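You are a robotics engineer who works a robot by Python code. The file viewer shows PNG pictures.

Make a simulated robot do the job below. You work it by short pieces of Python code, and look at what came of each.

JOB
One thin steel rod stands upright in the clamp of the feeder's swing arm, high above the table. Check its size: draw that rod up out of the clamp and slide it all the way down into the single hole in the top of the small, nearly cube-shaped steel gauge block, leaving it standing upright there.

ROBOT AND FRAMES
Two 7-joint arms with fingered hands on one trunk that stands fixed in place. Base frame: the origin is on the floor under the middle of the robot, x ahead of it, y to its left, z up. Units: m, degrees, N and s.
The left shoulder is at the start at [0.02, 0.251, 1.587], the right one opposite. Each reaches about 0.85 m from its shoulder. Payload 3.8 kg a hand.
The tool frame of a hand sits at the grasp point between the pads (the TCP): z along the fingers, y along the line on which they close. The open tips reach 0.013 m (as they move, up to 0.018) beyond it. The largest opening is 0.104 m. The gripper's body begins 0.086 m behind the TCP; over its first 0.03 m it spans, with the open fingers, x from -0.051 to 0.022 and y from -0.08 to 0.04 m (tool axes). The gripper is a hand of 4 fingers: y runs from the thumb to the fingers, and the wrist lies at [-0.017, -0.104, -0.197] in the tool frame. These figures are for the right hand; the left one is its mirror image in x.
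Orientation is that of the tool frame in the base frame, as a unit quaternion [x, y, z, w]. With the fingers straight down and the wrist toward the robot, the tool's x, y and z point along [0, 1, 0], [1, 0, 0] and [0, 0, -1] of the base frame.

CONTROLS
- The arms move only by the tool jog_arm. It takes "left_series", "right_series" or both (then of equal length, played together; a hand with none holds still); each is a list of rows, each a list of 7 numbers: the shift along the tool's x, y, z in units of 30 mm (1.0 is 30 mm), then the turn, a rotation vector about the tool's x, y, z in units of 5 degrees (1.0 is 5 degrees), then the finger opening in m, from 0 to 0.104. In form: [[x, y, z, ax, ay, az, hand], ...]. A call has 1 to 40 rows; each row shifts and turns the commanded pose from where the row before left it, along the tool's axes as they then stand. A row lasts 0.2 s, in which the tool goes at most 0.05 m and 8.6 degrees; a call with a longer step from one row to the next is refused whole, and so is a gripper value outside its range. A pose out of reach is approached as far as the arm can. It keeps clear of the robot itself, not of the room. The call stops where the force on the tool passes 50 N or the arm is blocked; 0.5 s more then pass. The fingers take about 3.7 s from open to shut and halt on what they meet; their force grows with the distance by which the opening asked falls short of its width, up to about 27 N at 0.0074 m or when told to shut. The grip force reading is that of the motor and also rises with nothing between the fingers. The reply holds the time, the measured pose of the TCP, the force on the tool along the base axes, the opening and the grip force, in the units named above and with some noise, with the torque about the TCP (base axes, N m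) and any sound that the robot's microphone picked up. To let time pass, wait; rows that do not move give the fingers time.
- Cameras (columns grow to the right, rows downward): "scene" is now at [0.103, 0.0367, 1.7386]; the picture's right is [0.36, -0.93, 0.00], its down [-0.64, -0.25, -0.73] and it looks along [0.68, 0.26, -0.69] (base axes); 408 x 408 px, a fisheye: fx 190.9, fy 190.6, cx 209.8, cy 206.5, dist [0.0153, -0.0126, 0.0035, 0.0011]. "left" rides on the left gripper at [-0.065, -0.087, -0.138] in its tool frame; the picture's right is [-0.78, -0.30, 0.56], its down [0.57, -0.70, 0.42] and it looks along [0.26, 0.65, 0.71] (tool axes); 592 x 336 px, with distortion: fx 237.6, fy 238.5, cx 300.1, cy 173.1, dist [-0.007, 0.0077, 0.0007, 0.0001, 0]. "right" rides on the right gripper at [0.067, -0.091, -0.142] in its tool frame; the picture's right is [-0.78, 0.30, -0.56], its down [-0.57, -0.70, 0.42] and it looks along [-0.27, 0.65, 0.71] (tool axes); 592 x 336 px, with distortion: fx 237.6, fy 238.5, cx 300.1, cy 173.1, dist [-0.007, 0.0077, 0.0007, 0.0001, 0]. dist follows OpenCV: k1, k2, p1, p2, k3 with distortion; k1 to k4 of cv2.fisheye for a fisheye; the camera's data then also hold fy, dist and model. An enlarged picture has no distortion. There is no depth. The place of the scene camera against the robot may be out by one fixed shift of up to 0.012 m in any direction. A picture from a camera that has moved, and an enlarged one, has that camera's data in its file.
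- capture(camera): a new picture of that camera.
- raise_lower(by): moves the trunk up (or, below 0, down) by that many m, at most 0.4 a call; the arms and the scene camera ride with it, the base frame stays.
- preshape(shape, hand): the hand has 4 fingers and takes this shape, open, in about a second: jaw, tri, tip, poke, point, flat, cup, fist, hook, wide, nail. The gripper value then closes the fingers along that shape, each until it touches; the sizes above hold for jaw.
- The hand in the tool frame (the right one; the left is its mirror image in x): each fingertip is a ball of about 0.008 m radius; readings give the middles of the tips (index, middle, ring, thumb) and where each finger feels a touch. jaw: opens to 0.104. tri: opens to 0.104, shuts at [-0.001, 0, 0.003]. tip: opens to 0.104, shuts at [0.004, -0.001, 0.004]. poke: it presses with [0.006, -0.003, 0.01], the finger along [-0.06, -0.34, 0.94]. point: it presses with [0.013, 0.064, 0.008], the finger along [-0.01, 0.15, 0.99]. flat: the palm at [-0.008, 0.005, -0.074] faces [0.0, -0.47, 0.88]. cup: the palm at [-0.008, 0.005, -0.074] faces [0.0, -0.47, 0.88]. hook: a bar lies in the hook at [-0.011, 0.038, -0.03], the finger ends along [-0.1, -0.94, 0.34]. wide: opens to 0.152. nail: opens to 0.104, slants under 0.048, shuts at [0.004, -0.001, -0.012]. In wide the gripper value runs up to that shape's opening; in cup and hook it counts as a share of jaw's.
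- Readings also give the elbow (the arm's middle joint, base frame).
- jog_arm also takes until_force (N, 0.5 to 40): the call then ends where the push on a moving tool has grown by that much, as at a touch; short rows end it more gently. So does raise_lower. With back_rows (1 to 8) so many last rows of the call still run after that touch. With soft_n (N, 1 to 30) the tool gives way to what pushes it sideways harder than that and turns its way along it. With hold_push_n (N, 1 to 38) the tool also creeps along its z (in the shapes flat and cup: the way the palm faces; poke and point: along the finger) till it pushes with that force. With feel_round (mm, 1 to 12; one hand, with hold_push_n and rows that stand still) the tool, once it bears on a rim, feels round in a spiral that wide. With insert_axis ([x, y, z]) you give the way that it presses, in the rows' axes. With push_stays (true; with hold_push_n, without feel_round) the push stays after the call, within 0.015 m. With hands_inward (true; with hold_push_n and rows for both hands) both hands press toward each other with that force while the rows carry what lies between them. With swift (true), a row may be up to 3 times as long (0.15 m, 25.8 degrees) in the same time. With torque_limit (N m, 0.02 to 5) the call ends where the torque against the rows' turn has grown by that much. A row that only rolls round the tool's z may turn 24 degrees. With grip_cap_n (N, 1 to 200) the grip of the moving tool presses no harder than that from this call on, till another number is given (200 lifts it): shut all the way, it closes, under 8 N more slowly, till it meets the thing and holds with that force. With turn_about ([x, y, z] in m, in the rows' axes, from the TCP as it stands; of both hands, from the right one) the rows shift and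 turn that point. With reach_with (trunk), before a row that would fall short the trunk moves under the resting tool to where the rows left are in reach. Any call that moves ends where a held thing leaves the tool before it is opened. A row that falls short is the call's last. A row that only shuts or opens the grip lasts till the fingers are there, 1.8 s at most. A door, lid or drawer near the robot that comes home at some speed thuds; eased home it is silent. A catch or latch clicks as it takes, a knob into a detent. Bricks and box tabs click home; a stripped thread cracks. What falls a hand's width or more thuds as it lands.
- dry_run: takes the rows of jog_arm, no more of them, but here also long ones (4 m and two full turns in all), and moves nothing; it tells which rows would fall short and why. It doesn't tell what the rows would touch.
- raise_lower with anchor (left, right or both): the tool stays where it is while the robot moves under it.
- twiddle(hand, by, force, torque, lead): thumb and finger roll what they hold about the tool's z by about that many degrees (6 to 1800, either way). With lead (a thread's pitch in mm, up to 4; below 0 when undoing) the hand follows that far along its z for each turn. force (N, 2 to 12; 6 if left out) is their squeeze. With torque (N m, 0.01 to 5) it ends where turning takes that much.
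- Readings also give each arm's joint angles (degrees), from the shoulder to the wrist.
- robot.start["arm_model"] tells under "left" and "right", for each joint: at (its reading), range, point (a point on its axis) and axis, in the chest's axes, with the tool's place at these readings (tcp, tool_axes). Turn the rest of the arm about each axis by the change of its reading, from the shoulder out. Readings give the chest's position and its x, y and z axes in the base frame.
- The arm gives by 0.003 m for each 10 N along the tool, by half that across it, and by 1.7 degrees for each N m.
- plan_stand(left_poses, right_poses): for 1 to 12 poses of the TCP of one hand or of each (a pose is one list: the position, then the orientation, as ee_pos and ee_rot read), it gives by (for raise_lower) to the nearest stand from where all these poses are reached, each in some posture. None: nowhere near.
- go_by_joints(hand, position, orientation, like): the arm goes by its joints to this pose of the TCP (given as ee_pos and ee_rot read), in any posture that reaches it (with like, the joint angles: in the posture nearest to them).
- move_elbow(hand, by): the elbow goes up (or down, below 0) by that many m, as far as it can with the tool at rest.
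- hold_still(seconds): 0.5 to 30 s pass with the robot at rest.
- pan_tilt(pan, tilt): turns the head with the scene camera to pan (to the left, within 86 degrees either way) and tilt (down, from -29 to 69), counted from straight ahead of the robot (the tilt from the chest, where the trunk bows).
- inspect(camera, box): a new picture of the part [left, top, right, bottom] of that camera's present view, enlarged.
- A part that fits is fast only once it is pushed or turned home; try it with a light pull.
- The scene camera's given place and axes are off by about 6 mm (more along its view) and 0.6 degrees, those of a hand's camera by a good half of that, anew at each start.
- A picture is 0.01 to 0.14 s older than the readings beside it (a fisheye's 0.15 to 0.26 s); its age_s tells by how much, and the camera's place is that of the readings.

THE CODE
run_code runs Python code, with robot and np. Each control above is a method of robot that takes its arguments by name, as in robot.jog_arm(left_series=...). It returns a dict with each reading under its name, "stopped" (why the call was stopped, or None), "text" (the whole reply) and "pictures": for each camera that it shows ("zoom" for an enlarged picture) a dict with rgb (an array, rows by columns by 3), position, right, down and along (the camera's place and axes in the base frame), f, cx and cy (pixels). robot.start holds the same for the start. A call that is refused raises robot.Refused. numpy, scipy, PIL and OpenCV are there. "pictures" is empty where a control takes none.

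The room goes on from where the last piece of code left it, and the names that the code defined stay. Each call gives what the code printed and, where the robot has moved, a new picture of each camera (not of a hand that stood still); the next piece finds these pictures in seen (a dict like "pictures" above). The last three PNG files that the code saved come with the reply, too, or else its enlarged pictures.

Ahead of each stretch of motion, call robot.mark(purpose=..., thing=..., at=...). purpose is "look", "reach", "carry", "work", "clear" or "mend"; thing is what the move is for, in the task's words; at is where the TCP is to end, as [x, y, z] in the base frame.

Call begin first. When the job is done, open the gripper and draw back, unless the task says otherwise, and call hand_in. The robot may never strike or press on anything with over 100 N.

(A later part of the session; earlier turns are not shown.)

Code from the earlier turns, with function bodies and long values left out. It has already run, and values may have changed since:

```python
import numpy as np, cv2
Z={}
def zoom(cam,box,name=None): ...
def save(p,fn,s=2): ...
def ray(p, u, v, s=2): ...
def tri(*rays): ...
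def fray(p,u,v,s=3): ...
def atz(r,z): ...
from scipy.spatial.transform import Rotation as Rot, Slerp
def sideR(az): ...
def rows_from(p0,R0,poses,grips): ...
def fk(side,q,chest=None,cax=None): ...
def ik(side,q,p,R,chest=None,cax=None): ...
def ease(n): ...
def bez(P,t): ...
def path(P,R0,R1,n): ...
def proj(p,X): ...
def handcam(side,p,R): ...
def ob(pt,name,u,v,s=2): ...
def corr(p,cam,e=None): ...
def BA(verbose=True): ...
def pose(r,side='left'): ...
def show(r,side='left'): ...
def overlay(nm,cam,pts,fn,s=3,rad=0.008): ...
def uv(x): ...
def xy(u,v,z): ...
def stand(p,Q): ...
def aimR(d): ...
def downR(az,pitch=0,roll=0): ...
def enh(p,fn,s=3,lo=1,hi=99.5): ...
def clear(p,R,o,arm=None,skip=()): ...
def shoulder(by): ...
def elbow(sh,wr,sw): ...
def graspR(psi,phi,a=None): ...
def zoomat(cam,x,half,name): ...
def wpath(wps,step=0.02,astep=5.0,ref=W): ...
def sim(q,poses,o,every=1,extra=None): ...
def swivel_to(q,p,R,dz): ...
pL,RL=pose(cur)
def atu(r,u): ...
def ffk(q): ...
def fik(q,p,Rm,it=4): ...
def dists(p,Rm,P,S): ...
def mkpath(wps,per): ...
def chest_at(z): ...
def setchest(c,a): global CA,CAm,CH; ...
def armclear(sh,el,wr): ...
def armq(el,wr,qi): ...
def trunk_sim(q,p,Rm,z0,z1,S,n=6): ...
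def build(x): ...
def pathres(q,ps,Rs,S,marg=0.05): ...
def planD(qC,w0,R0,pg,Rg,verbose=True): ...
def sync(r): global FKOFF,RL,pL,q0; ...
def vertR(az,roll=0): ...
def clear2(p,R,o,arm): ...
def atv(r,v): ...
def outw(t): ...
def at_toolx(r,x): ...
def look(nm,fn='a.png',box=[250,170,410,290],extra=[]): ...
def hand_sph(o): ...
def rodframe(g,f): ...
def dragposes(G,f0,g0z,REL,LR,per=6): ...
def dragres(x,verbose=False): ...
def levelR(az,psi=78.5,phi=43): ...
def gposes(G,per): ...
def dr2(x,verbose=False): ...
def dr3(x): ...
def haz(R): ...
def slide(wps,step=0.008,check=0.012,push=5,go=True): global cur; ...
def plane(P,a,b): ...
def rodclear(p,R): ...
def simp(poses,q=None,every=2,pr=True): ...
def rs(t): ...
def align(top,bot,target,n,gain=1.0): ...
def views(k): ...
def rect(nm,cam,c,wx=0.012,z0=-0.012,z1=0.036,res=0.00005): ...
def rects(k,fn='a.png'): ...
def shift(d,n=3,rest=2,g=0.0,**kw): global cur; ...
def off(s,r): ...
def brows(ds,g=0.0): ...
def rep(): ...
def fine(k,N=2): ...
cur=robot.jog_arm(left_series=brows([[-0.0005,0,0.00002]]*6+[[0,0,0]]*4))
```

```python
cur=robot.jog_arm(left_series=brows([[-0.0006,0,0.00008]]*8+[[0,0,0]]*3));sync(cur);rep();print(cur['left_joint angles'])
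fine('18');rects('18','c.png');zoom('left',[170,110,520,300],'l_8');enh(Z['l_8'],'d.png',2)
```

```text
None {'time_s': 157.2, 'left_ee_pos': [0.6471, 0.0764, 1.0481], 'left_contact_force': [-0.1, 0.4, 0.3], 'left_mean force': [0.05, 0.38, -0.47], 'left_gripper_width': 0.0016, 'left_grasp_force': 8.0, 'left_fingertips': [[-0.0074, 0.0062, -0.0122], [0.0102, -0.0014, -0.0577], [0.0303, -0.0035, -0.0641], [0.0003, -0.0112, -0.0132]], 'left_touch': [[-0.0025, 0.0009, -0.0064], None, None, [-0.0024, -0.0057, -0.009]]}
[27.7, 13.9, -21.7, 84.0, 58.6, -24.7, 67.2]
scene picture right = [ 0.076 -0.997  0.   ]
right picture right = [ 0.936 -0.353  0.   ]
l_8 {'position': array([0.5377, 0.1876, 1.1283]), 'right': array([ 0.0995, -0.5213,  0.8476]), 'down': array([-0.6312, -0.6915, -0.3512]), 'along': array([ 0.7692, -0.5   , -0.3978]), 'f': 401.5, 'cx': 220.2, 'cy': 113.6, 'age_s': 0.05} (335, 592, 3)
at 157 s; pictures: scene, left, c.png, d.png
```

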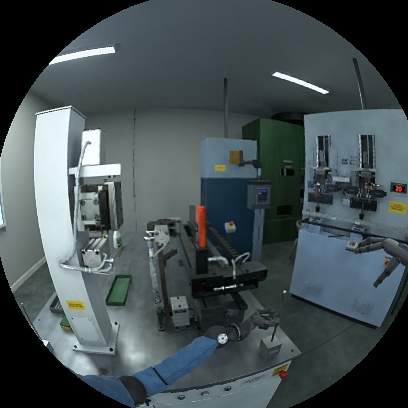

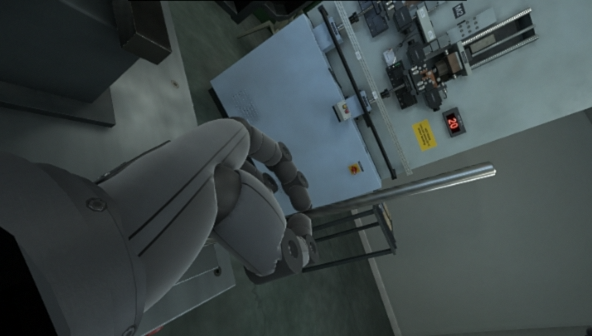

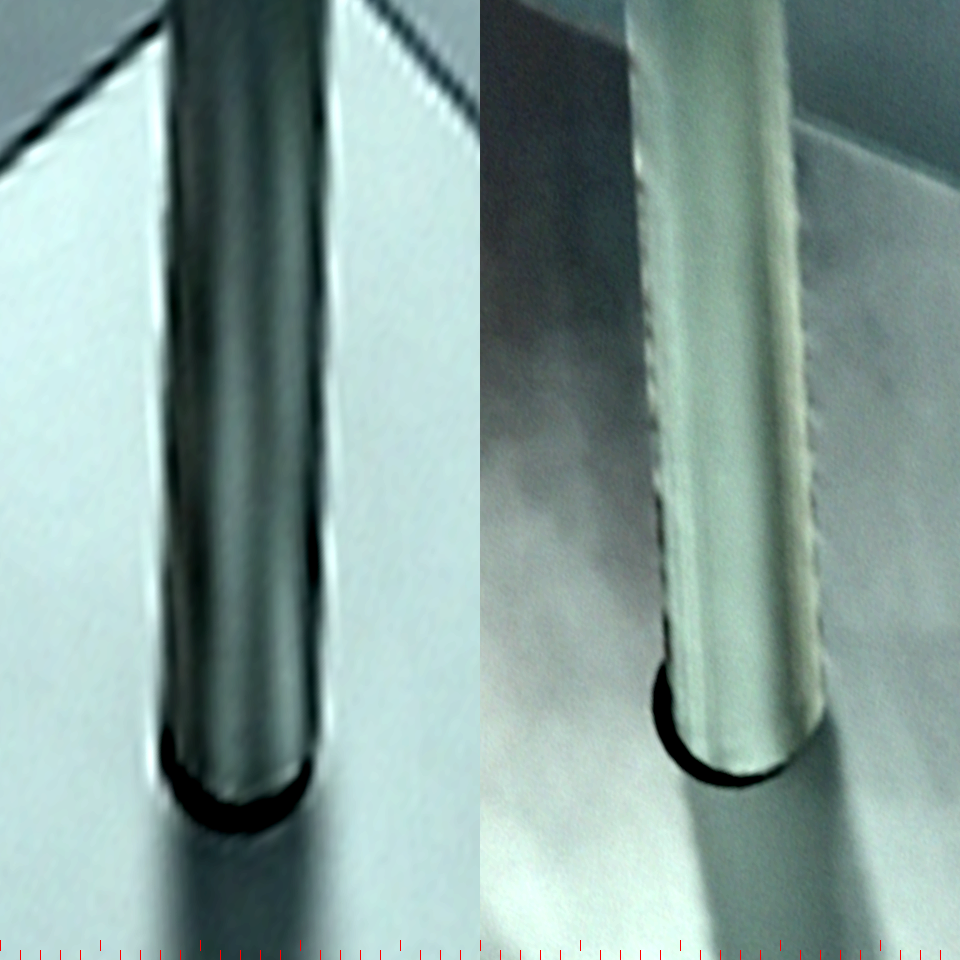

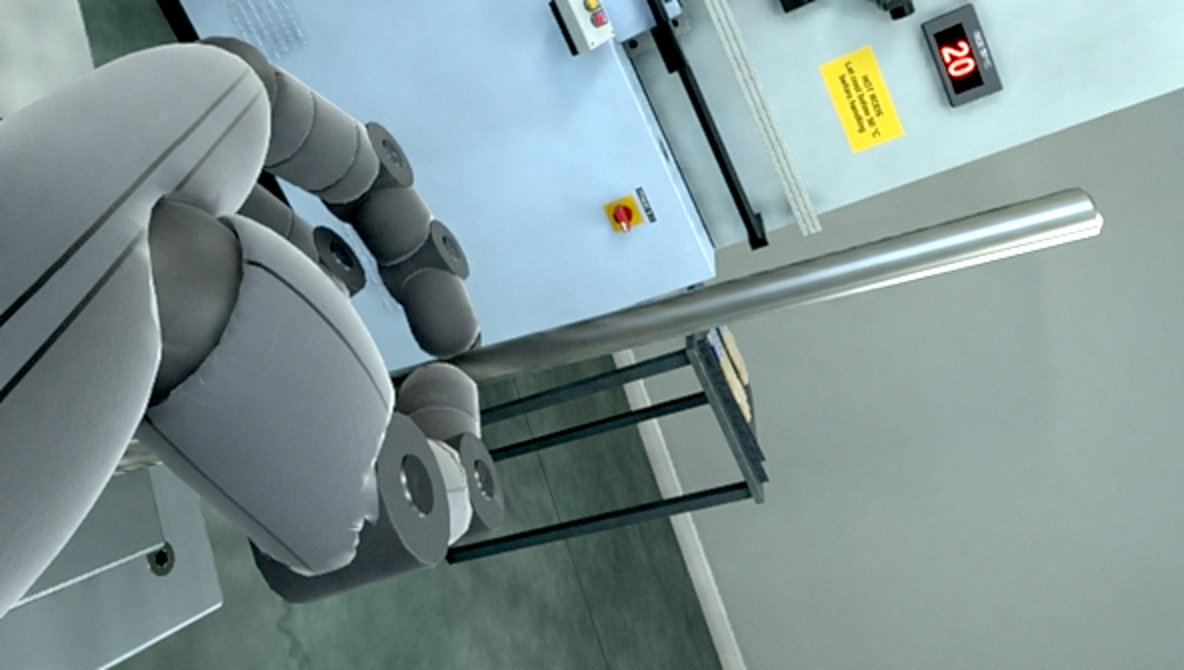

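```python
PIN=np.array([-0.003,-0.002,-0.005])
def pivot(d,rv,n,dz=0.0,rest=3,extra=(0,0,0)):
    d=np.array(d,float);d/=np.linalg.norm(d)
    tip=pL+RL.apply(PIN)+0.132*d+np.array(extra)
    ps=[]
    for i in range(1,n+1):
        Q=Rot.from_rotvec(np.radians(rv)*i/n);ps.append((tip+Q.apply(pL-tip)+[0,0,dz*min(1,2*i/n)],Q*RL))
    return rows_from(pL,RL,ps,0.0)+[[0,0,0,0,0,0,0.0]]*rest
rows=pivot([0.063,0.012,-1],[0,-4.5,0],8,dz=-0.0003,extra=(0.002,0,0))
cur=robot.jog_arm(left_series=rows);sync(cur);rep();print(cur['left_joint angles'])
fine('19');rects('19','c.png');zoom('left',[170,110,520,300],'l_8');enh(Z['l_8'],'d.png',2)
```

```text
None {'time_s': 159.5, 'left_ee_pos': [0.637, 0.0767, 1.0494], 'left_contact_force': [-1.1, 0.1, 2.8], 'left_mean force': [0.0, 0.08, 2.48], 'left_gripper_width': 0.0017, 'left_grasp_force': 8.1, 'left_fingertips': [[-0.0074, 0.0062, -0.0122], [0.0102, -0.0014, -0.0577], [0.0303, -0.0035, -0.0641], [0.0003, -0.0112, -0.0132]], 'left_touch': [[-0.0034, -0.0009, -0.006], None, None, [-0.0024, -0.006, -0.0087]]}
[26.4, 15.8, -24.2, 84.6, 65.8, -18.6, 59.9]
scene picture right = [ 0.076 -0.997  0.   ]
right picture right = [ 0.936 -0.353  0.   ]
l_8 {'position': array([0.5218, 0.1872, 1.1199]), 'right': array([ 0.0351, -0.5183,  0.8544]), 'down': array([-0.604 , -0.6921, -0.3951]), 'along': array([ 0.7962, -0.5022, -0.3374]), 'f': 401.5, 'cx': 220.2, 'cy': 113.6, 'age_s': 0.04} (335, 592, 3)
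at 160 s; pictures: scene, left, c.png, d.png
```

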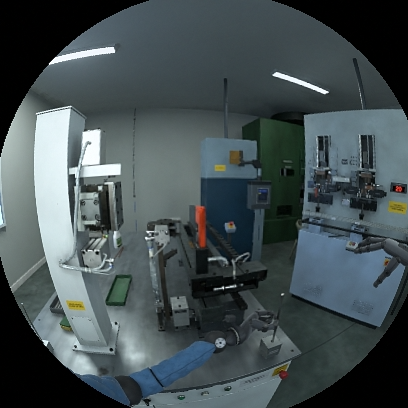

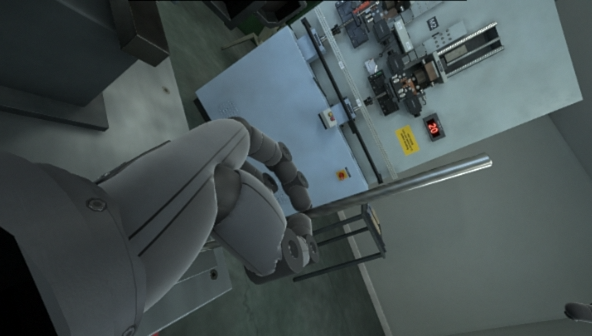

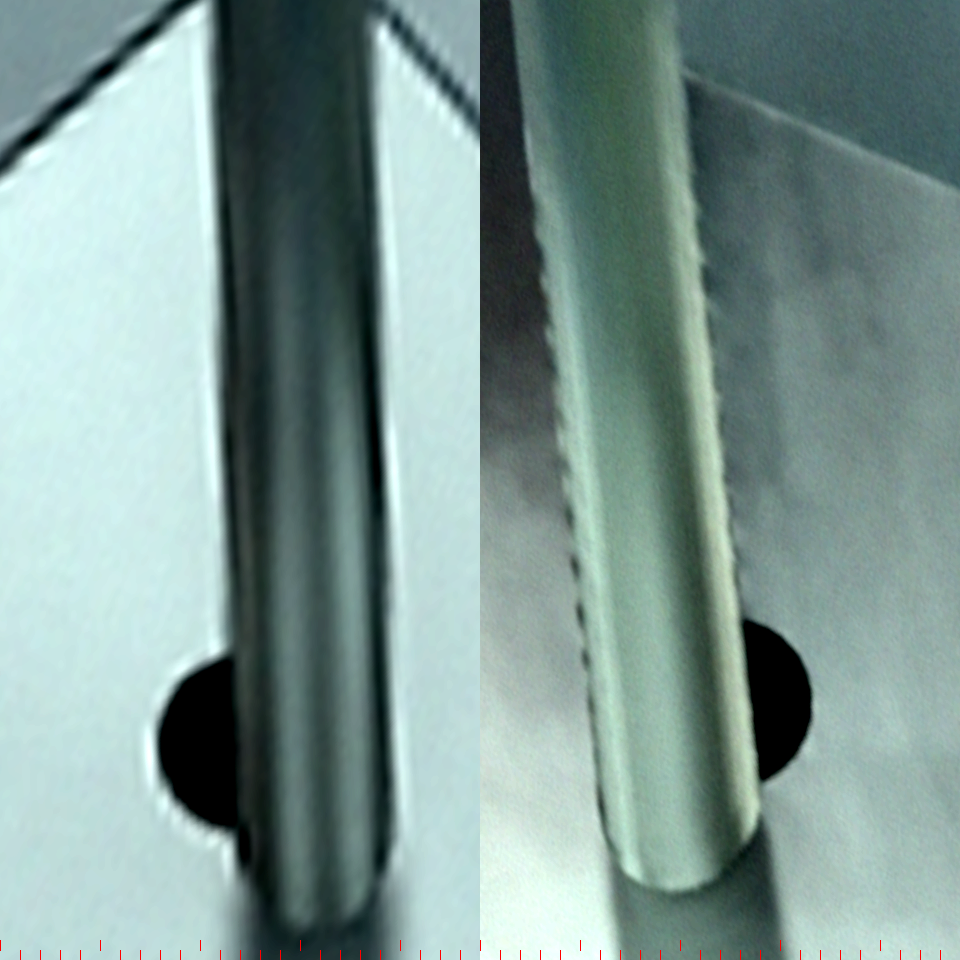

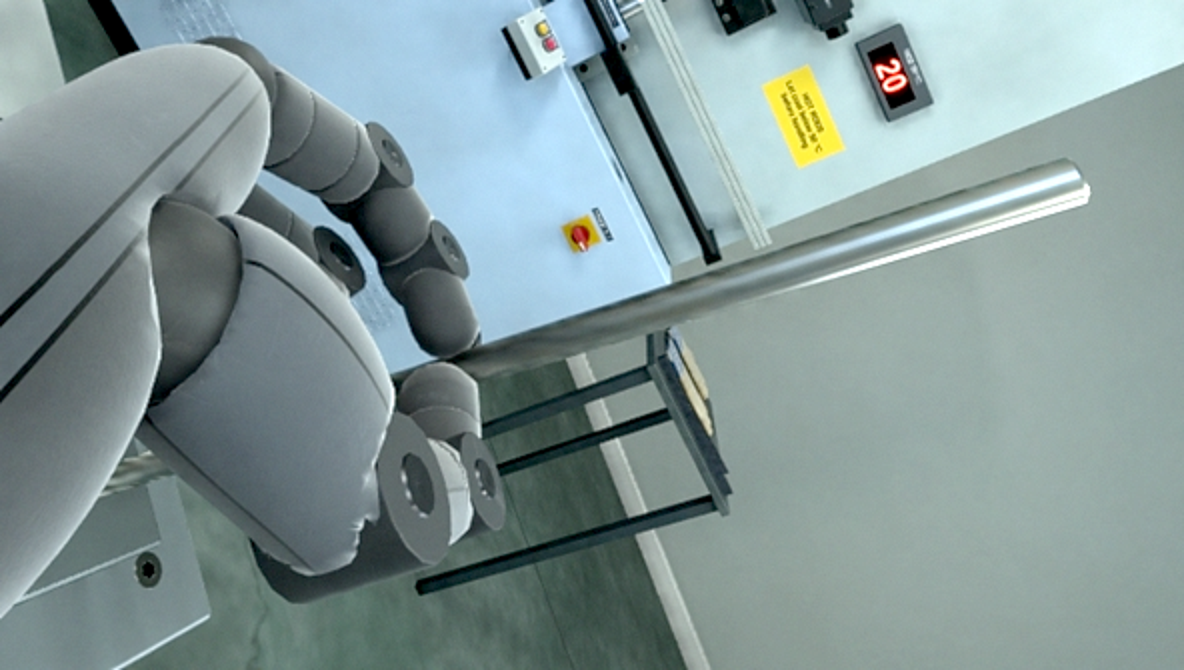

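```python
print(off(315.5,682))
cur=robot.jog_arm(left_series=brows([[0,0,0.0012]]*2+[[0.0009,0.0005,0]]*5+[[0,0,0]]*6));sync(cur);rep();print(cur['left_joint angles'])
fine('20');rects('20','c.png');zoom('left',[170,110,520,300],'l_8');enh(Z['l_8'],'d.png',2)
```

```text
[-0.00429814 -0.0043146 ]
None {'time_s': 162.2, 'left_ee_pos': [0.6414, 0.0789, 1.049], 'left_contact_force': [0.3, -0.7, -1.1], 'left_mean force': [-0.14, -0.2, -1.06], 'left_gripper_width': 0.0017, 'left_grasp_force': 7.4, 'left_fingertips': [[-0.0074, 0.0062, -0.0122], [0.0102, -0.0014, -0.0577], [0.0303, -0.0035, -0.0641], [0.0003, -0.0112, -0.0132]], 'left_touch': [[-0.003, 0.0013, -0.0065], None, None, [-0.0015, -0.0059, -0.0096]]}
[27.2, 16.2, -24.5, 83.8, 67.2, -18.5, 59.2]
scene picture right = [ 0.076 -0.997  0.   ]
right picture right = [ 0.936 -0.353  0.   ]
l_8 {'position': array([0.5275, 0.1916, 1.1196]), 'right': array([ 0.0339, -0.5171,  0.8553]), 'down': array([-0.6041, -0.6923, -0.3947]), 'along': array([ 0.7962, -0.5033, -0.3359]), 'f': 401.5, 'cx': 220.2, 'cy': 113.6, 'age_s': 0.028} (335, 592, 3)
at 162 s; pictures: scene, left, c.png, d.png
```

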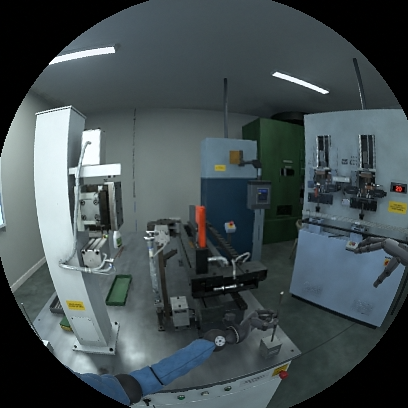

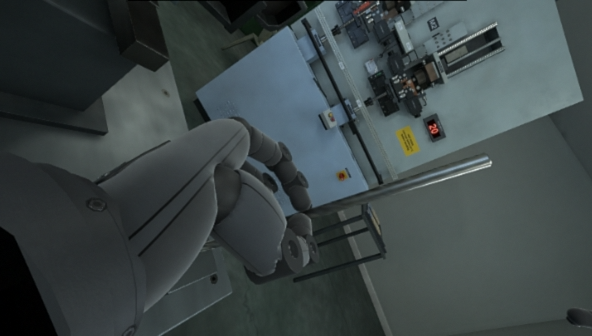

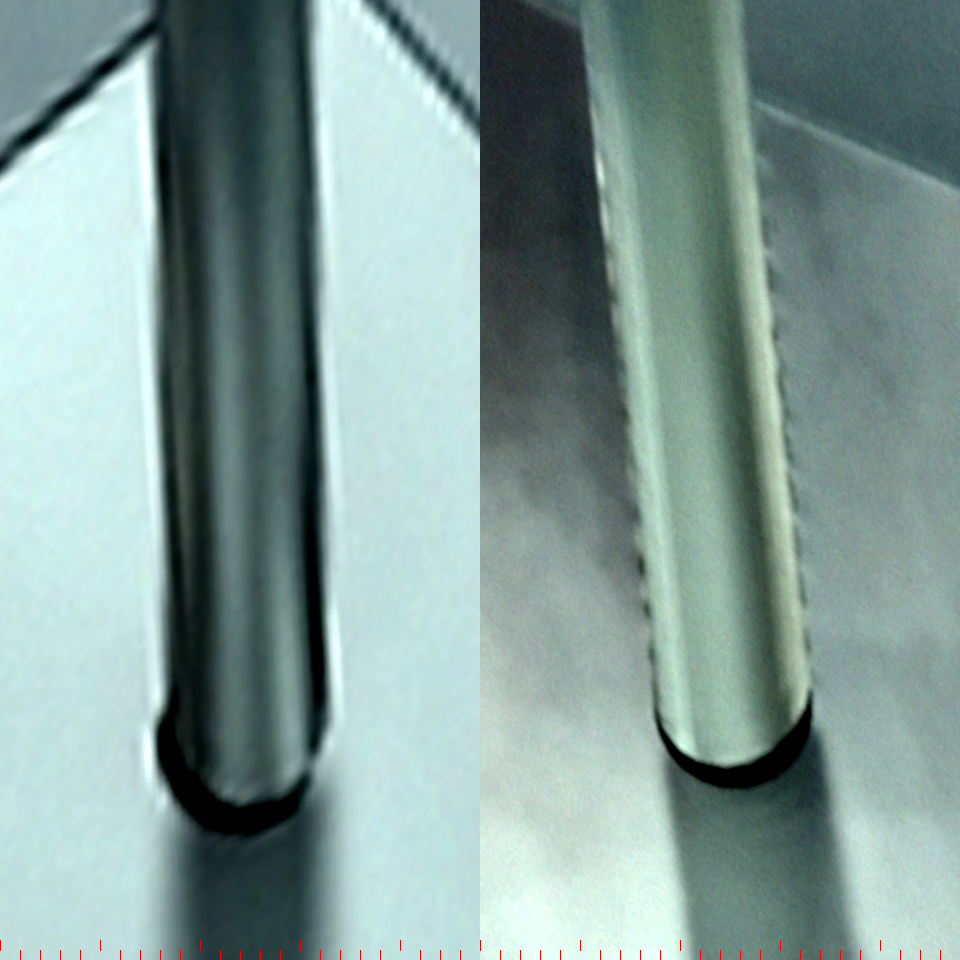

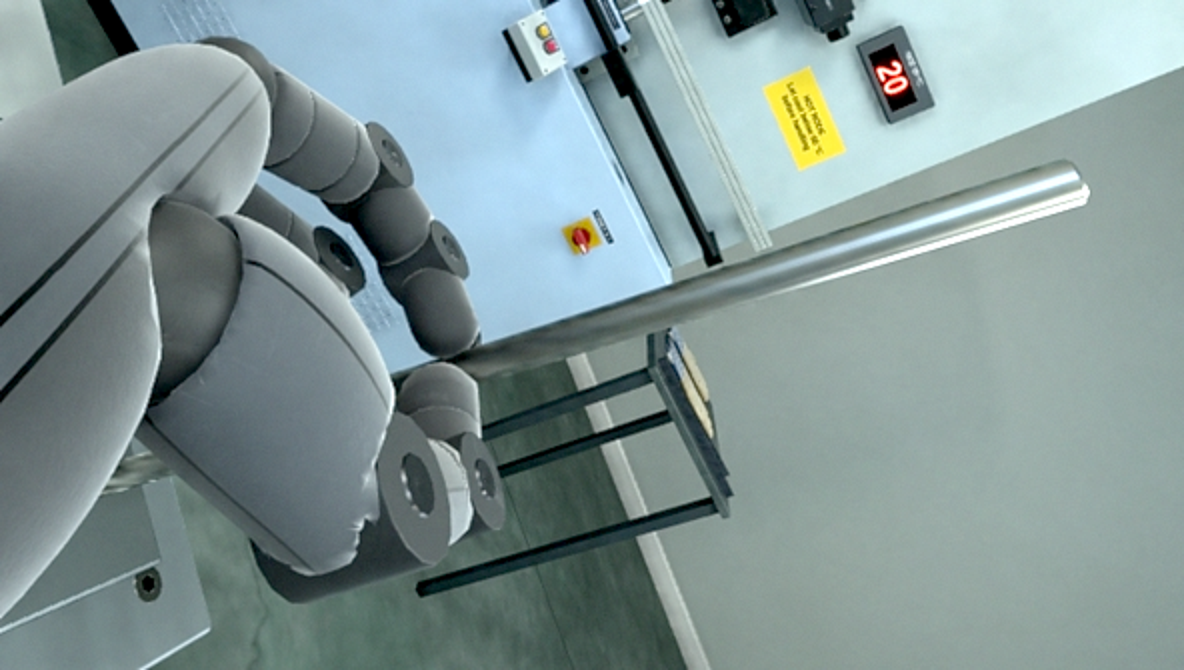

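```python
cur=robot.jog_arm(left_series=brows([[0.0003,0.0003,0]]*2+[[0,0,0]]+[[0,0,-0.0005]]*5+[[0,0,0]]*4));sync(cur);rep();print(cur['left_joint angles'])
fine('21');rects('21','c.png')
```

```text
None {'time_s': 164.7, 'left_ee_pos': [0.6413, 0.0791, 1.0478], 'left_contact_force': [0.0, -0.5, 2.7], 'left_mean force': [-0.06, 0.04, 1.74], 'left_gripper_width': 0.0017, 'left_grasp_force': 7.8, 'left_fingertips': [[-0.0074, 0.0062, -0.0122], [0.0102, -0.0014, -0.0577], [0.0303, -0.0035, -0.0641], [0.0003, -0.0112, -0.0132]], 'left_touch': [[-0.0028, -0.0003, -0.0064], None, None, [-0.0019, -0.0056, -0.0093]]}
[27.3, 16.4, -24.8, 83.4, 68.0, -18.2, 58.5]
scene picture right = [ 0.076 -0.997  0.   ]
right picture right = [ 0.936 -0.353  0.   ]
at 165 s; pictures: scene, c.png
```

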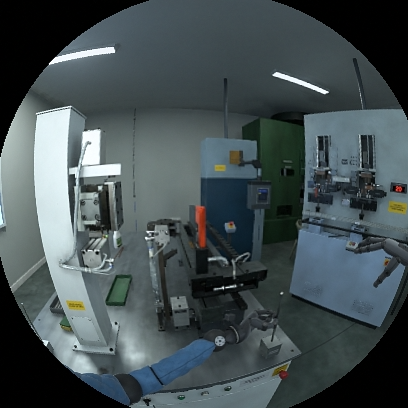

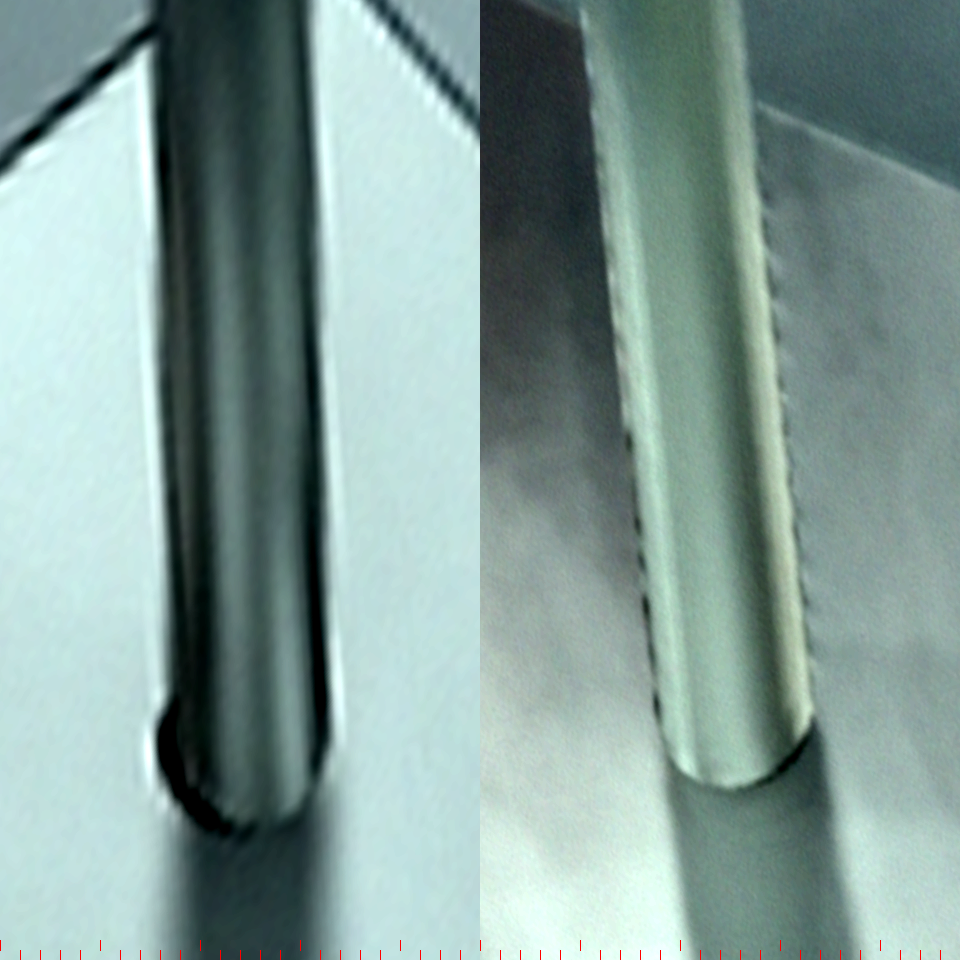

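```python
a=np.array([-0.105,0.016,1.]);a/=np.linalg.norm(a)
def poses_of(rows):
    p=pL.copy();R=RL;out=[]
    for r in rows:
        p=p+R.apply(np.array(r[:3])*0.03);R=R*Rot.from_rotvec(np.radians(np.array(r[3:6])*5));out.append((p,R))
    return out
rows=pivot(-a,a*14,12,dz=-0.0004)
simp(poses_of(rows),every=2)
print(robot.dry_run(left_series=rows)['text'][:200])
```

```text
0 [ 0.51  -0.398  1.048] tip [ 0.52  -0.412  0.92 ] [ 26.  15. -23.  84.  64. -18.  61.] e 0.0 (0.071, 'h7', 'block') (-0.004, 'block') 0.133 [0.19 0.32 1.01]
2 [ 0.51  -0.398  1.048] tip [ 0.521 -0.412  0.92 ] [ 24.  12. -20.  85.  57. -19.  65.] e 0.0 (0.07, 'h7', 'block') (-0.004, 'block') 0.132 [0.18 0.31 1.  ]
4 [ 0.51  -0.398  1.048] tip [ 0.521 -0.412  0.92 ] [ 23.   9. -17.  87.  50. -20.  67.] e 0.0 (0.07, 'h7', 'block') (-0.004, 'block') 0.132 [0.18 0.29 1.  ]
6 [ 0.51  -0.398  1.047] tip [ 0.521 -0.412  0.92 ] [ 21.   6. -14.  88.  45. -21.  69.] e 0.0 (0.07, 'h7', 'block') (-0.004, 'block') 0.134 [0.17 0.27 0.99]
8 [ 0.51  -0.398  1.047] tip [ 0.522 -0.412  0.92 ] [ 20.   2. -12.  88.  40. -22.  70.] e 0.0 (0.07, 'h7', 'block') (-0.004, 'block') 0.136 [0.16 0.26 0.99]
10 [ 0.511 -0.398  1.047] tip [ 0.522 -0.412  0.92 ] [ 19.  -1.  -9.  89.  35. -22.  70.] e 0.0 (0.07, 'h7', 'block') (-0.004, 'block') 0.139 [0.16 0.24 0.99]
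12 [ 0.511 -0.398  1.047] tip [ 0.522 -0.412  0.92 ] [ 18.  -3.  -8.  90.  33. -22.  70.] e 0.0 (0.069, 'h7', 'block') (-0.004, 'block') 0.14 [0.15 0.23 0.98]
14 [ 0.511 -0.398  1.047] tip [ 0.522 -0.412  0.92 ] [ 18.  -3.  -8.  90.  33. -22.  70.] e 0.0 (0.069, 'h7', 'block') (-0.004, 'block') 0.14 [0.15 0.23 0.98]
every row is in reach
left fingertips at the last pose, as now bent (base frame): [[0.642, 0.095, 1.053], [0.609, 0.125, 1.032], [0.601, 0.126, 1.013], [0.626, 0.085, 1.049]]
at 165 s; pictures: scene
```

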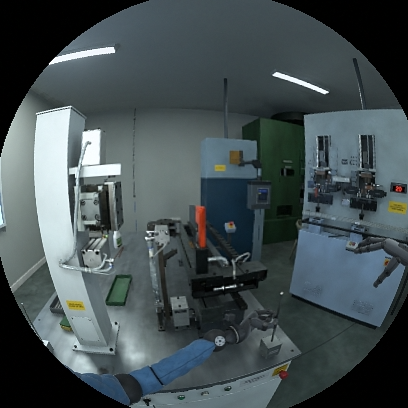

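```python
def pivot(d,rv,n,dz=0.0,rest=3,extra=(0,0,0),L=0.132):
    d=np.array(d,float);d/=np.linalg.norm(d)
    tip=pL+RL.apply(PIN)+L*d+np.array(extra)
    ps=[]
    for i,t in enumerate(ease(n)):
        Q=Rot.from_rotvec(np.radians(rv)*t);ps.append((tip+Q.apply(pL-tip)+[0,0,dz*min(1,(i+1)/3)],Q*RL))
    return rows_from(pL,RL,ps,0.0)+[[0,0,0,0,0,0,0.0]]*rest
rows=pivot(-a,a*12,18,dz=-0.0004)
cur=robot.jog_arm(left_series=rows,until_force=5);sync(cur);rep();print(cur['left_joint angles'])
fine('22');rects('22','c.png');zoom('left',[170,110,520,300],'l_8');enh(Z['l_8'],'d.png',2)
```

```text
None {'time_s': 169.1, 'left_ee_pos': [0.6447, 0.0799, 1.0477], 'left_contact_force': [0.1, 0.1, 3.6], 'left_mean force': [-0.5, 0.09, 3.05], 'left_gripper_width': 0.002, 'left_grasp_force': 7.9, 'left_fingertips': [[-0.0074, 0.0062, -0.0122], [0.0102, -0.0014, -0.0577], [0.0303, -0.0035, -0.0641], [0.0003, -0.0112, -0.0132]], 'left_touch': [[-0.0024, 0.001, -0.0063], None, None, [-0.0016, -0.0062, -0.0089]]}
[19.3, -0.2, -9.8, 88.8, 37.4, -22.2, 69.1]
scene picture right = [ 0.077 -0.997  0.   ]
right picture right = [ 0.936 -0.353  0.   ]
l_8 {'position': array([0.5075, 0.1664, 1.1177]), 'right': array([ 0.1433, -0.4832,  0.8637]), 'down': array([-0.4503, -0.8089, -0.3779]), 'along': array([ 0.8813, -0.3348, -0.3335]), 'f': 401.5, 'cx': 220.2, 'cy': 113.6, 'age_s': 0.032} (335, 592, 3)
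at 169 s; pictures: scene, left, c.png, d.png
```

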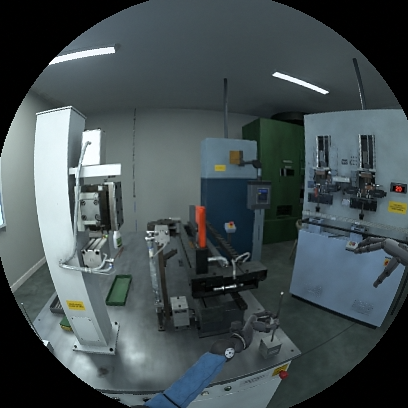

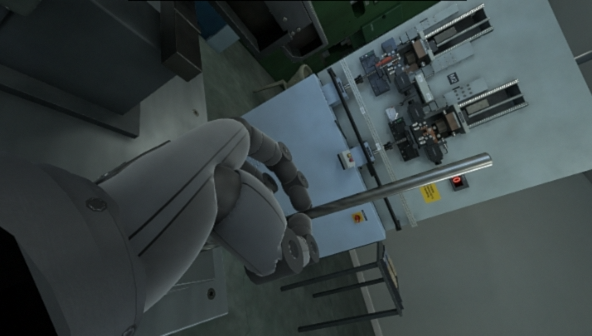

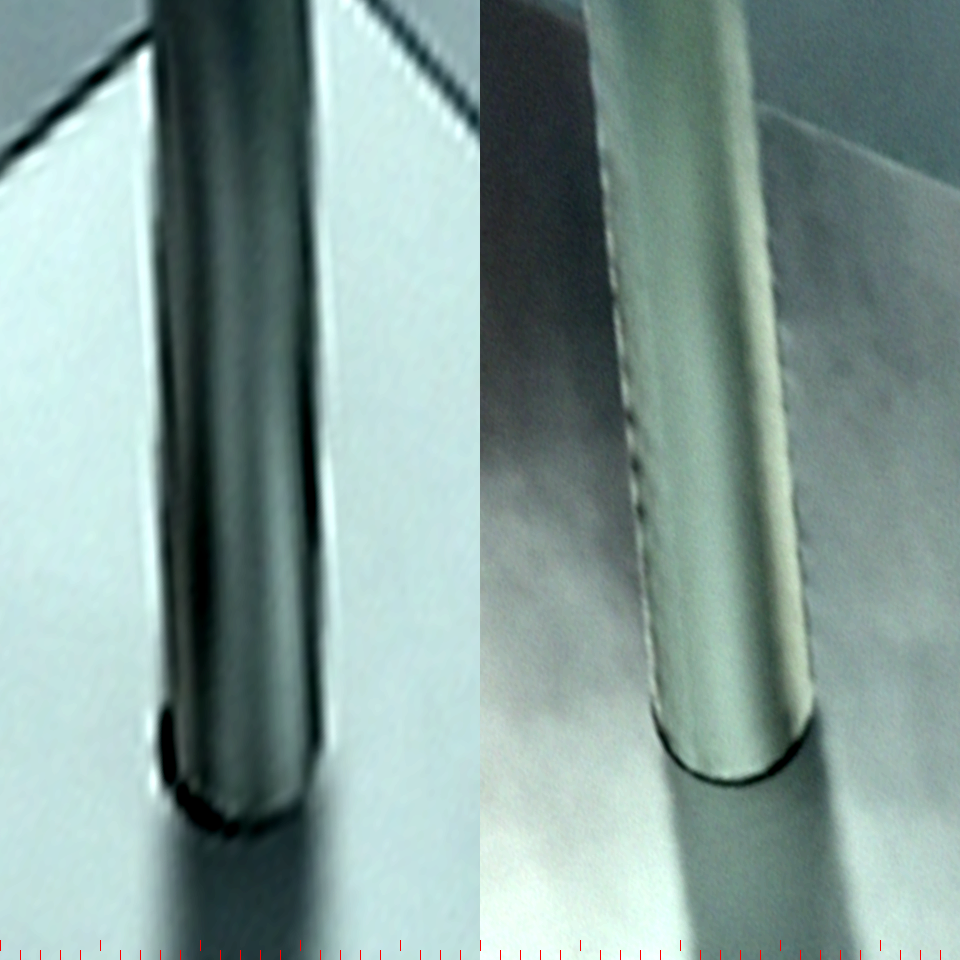

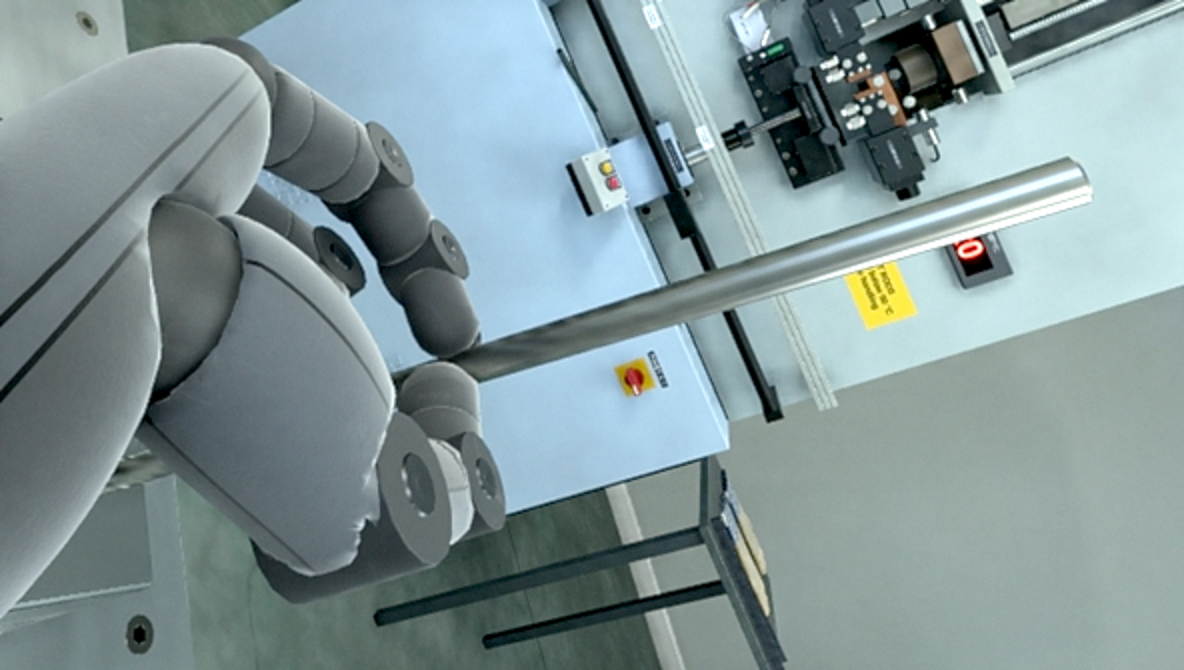

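```python
def tilt_to(t0,t1,n,dz=0.0,tw=0.0,**kw):
    a0=np.r_[t0,1.];a0/=np.linalg.norm(a0);a1=np.r_[t1,1.];a1/=np.linalg.norm(a1)
    ax=np.cross(a0,a1);s=np.linalg.norm(ax);Q=Rot.from_rotvec(ax/max(s,1e-9)*np.arcsin(s))
    Q=Rot.from_rotvec(a1*np.radians(tw))*Q
    return pivot(-a0,np.degrees(Q.as_rotvec()),n,dz=dz,**kw)
rows=tilt_to((-0.096,0.008),(0.025,0.018),14,dz=-0.0001)
simp(poses_of(rows),every=7)
cur=robot.jog_arm(left_series=rows,until_force=5);sync(cur);rep();print(cur['left_joint angles'])
fine('23');rects('23','c.png');zoom('left',[170,110,520,300],'l_8');enh(Z['l_8'],'d.png',2)
```

```text
0 [ 0.513 -0.4    1.048] tip [ 0.524 -0.413  0.92 ] [ 19.  -1.  -9.  89.  37. -23.  70.] e 0.0 (0.07, 'h7', 'block') (-0.004, 'block') 0.139 [0.16 0.24 0.99]
7 [ 0.519 -0.405  1.048] tip [ 0.524 -0.413  0.919] [ 21.  -3.  -7.  89.  33. -29.  72.] e 0.0 (0.07, 'h7', 'block') (-0.004, 'block') 0.146 [0.17 0.23 0.99]
14 [ 0.524 -0.409  1.048] tip [ 0.524 -0.413  0.919] [ 22.  -4.  -5.  88.  31. -33.  74.] e 0.0 (0.069, 'h7', 'block') (-0.004, 'block') 0.151 [0.18 0.23 0.99]
16 [ 0.524 -0.409  1.048] tip [ 0.524 -0.413  0.919] [ 22.  -4.  -5.  88.  31. -33.  74.] e 0.0 (0.069, 'h7', 'block') (-0.004, 'block') 0.151 [0.18 0.23 0.99]
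None {'time_s': 172.7, 'left_ee_pos': [0.6588, 0.0821, 1.0476], 'left_contact_force': [0.0, 0.5, 2.5], 'left_mean force': [0.12, 0.18, 2.36], 'left_gripper_width': 0.002, 'left_grasp_force': 8.5, 'left_fingertips': [[-0.0074, 0.0062, -0.0122], [0.0102, -0.0014, -0.0577], [0.0303, -0.0035, -0.0641], [0.0003, -0.0112, -0.0132]], 'left_touch': [[-0.003, 0.0009, -0.0059], None, None, [-0.0017, -0.0058, -0.0088]]}
[23.8, 4.4, -15.0, 87.9, 25.9, -27.4, 90.1]
scene picture right = [ 0.076 -0.997  0.   ]
right picture right = [ 0.936 -0.353  0.   ]
l_8 {'position': array([0.5332, 0.1696, 1.1317]), 'right': array([ 0.2442, -0.4742,  0.8458]), 'down': array([-0.491 , -0.8127, -0.3139]), 'along': array([ 0.8363, -0.3386, -0.4313]), 'f': 401.5, 'cx': 220.2, 'cy': 113.6, 'age_s': 0.049} (335, 592, 3)
at 173 s; pictures: scene, left, c.png, d.png
```

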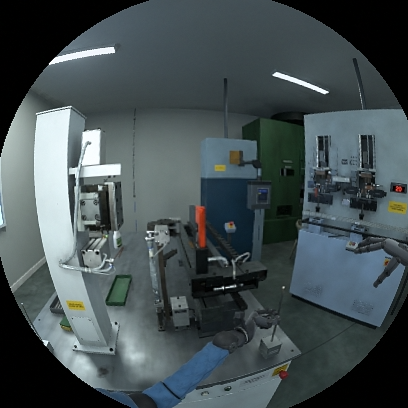

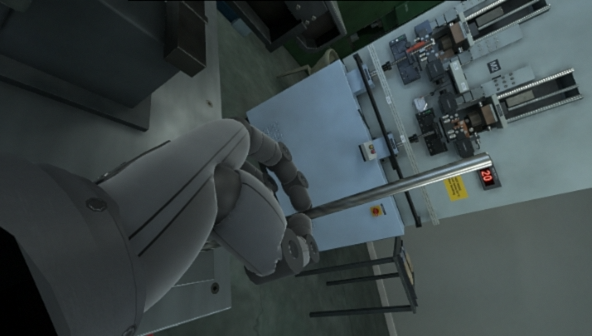

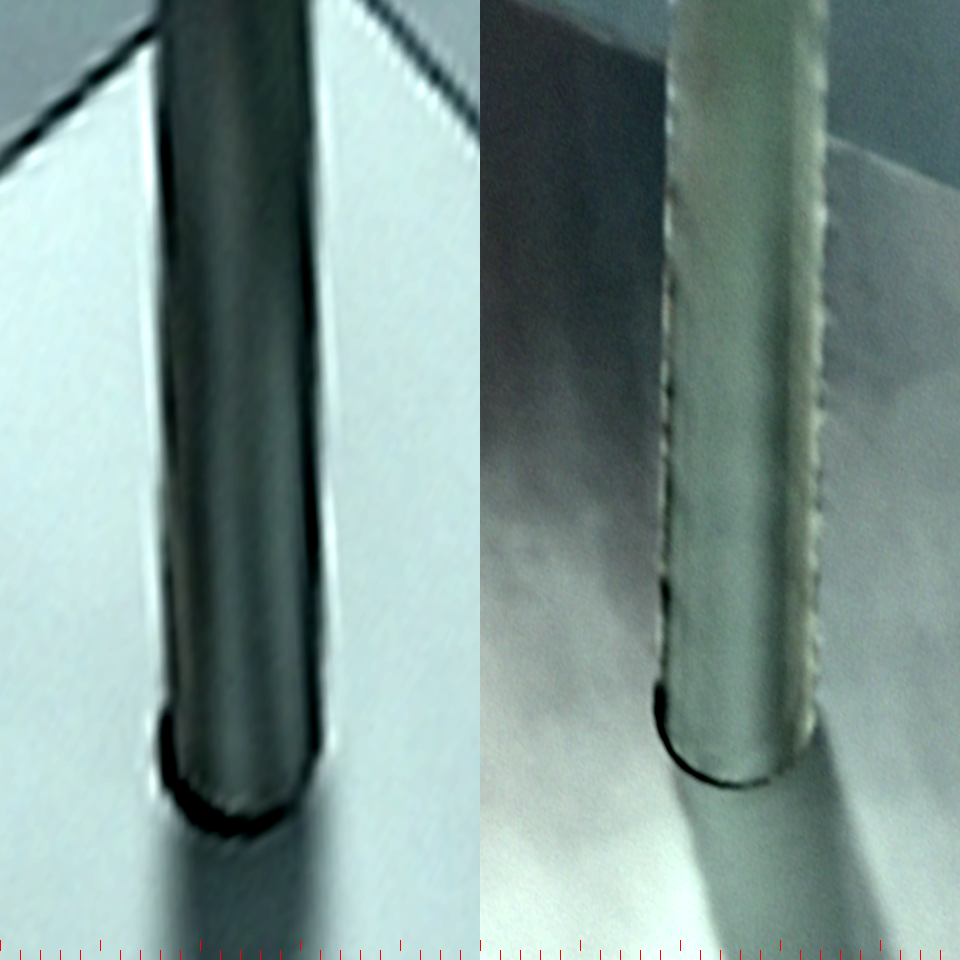

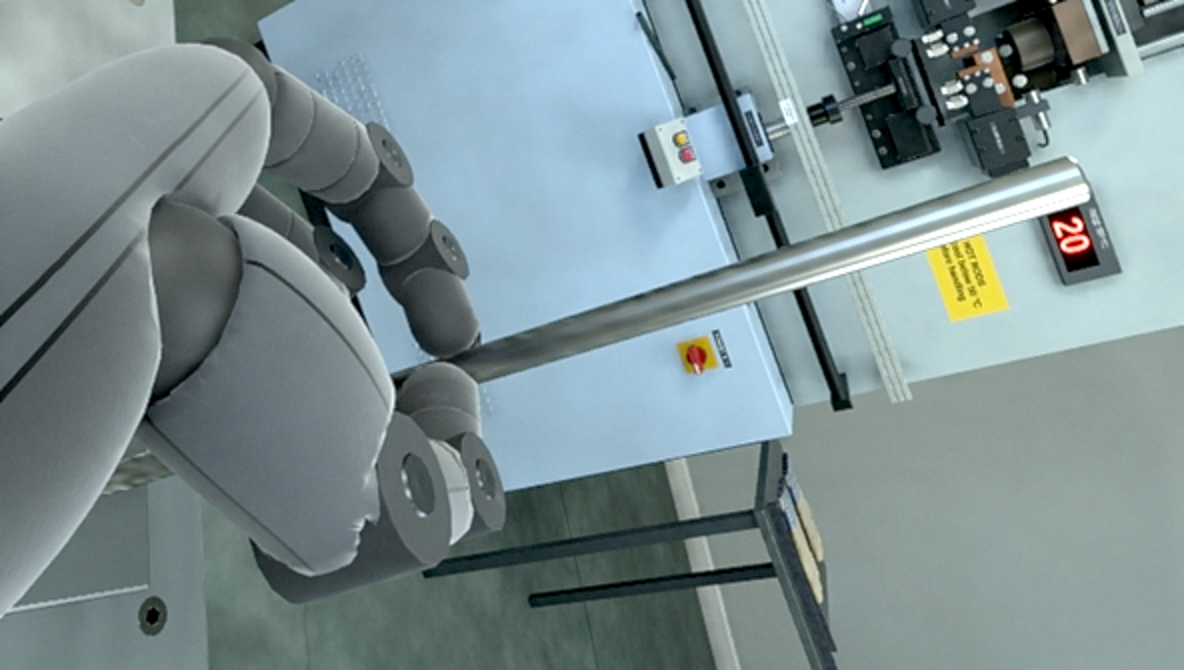

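```python
def seq(t0,steps,rest=3):
    # steps: (tilt, twist, dz, n) one after another about the rod's tip
    a0=np.r_[t0,1.];a0/=np.linalg.norm(a0)
    tip=pL+RL.apply(PIN)-0.132*a0;p=pL.copy();R=RL;ps=[]
    for t1,tw,dz,n in steps:
        a1=np.r_[t1,1.];a1/=np.linalg.norm(a1)
        ax=np.cross(a0,a1);s=np.linalg.norm(ax);rv=ax/max(s,1e-9)*np.arcsin(s)
        for t in ease(n):
            Q1=Rot.from_rotvec(rv*t);Q=Rot.from_rotvec(Q1.apply(a0)*np.radians(tw)*t)*Q1
            ps.append((tip+Q.apply(p-tip)+[0,0,dz*t],Q*R))
        p,R=ps[-1];tip=tip+[0,0,dz];a0=a1
    return rows_from(pL,RL,ps,0.0)+[[0,0,0,0,0,0,0.0]]*rest
rows=seq((0.018,0.0135),[((0.012,0.038),0,-0.0001,3),((0.012,0.038),-16,0,20)])
simp(poses_of(rows),every=8)
cur=robot.jog_arm(left_series=rows,until_force=5);sync(cur);rep();print(cur['left_joint angles'])
fine('24');rects('24','c.png');zoom('left',[170,110,520,300],'l_8');enh(Z['l_8'],'d.png',2)
```

```text
0 [ 0.524 -0.407  1.048] tip [ 0.524 -0.412  0.919] [ 24.   5. -15.  88.  26. -27.  90.] e 0.0 (0.069, 'h7', 'block') (-0.004, 'block') 0.144 [0.18 0.27 1.  ]
8 [ 0.525 -0.405  1.048] tip [ 0.523 -0.412  0.919] [ 26.  11. -20.  86.  37. -24.  88.] e 0.0 (0.068, 'h7', 'block') (-0.004, 'block') 0.138 [0.19 0.3  1.01]
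16 [ 0.525 -0.405  1.048] tip [ 0.522 -0.412  0.919] [ 33.  21. -33.  81.  61. -18.  79.] e 0.0 (0.068, 'h7', 'block') (-0.004, 'block') 0.122 [0.22 0.35 1.04]
24 [ 0.524 -0.405  1.048] tip [ 0.521 -0.412  0.919] [ 38.  25. -40.  78.  82. -16.  64.] e 0.0 (0.068, 'h7', 'block') (-0.004, 'block') 0.107 [0.23 0.37 1.06]
25 [ 0.524 -0.405  1.048] tip [ 0.521 -0.412  0.919] [ 38.  25. -40.  78.  82. -16.  64.] e 0.0 (0.068, 'h7', 'block') (-0.004, 'block') 0.107 [0.23 0.37 1.06]
None {'time_s': 178.1, 'left_ee_pos': [0.6571, 0.0872, 1.0475], 'left_contact_force': [0.3, 0.1, 4.6], 'left_mean force': [-0.1, 0.6, 4.24], 'left_gripper_width': 0.0017, 'left_grasp_force': 8.1, 'left_fingertips': [[-0.0082, 0.0052, -0.0117], [0.0102, -0.0014, -0.0577], [0.0303, -0.0035, -0.0641], [0.0003, -0.0112, -0.0132]], 'left_touch': [[-0.003, 0.0008, -0.0069], None, None, [-0.001, -0.0056, -0.0099]]}
[39.4, 27.2, -43.4, 77.9, 85.7, -12.7, 63.2]
scene picture right = [ 0.075 -0.997  0.   ]
right picture right = [ 0.935 -0.353  0.   ]
l_8 {'position': array([0.5589, 0.2097, 1.1271]), 'right': array([ 0.0956, -0.494 ,  0.8642]), 'down': array([-0.6891, -0.6593, -0.3007]), 'along': array([ 0.7183, -0.5668, -0.4035]), 'f': 401.5, 'cx': 220.2, 'cy': 113.6, 'age_s': 0.026} (335, 592, 3)
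at 178 s; pictures: scene, left, c.png, d.png
```

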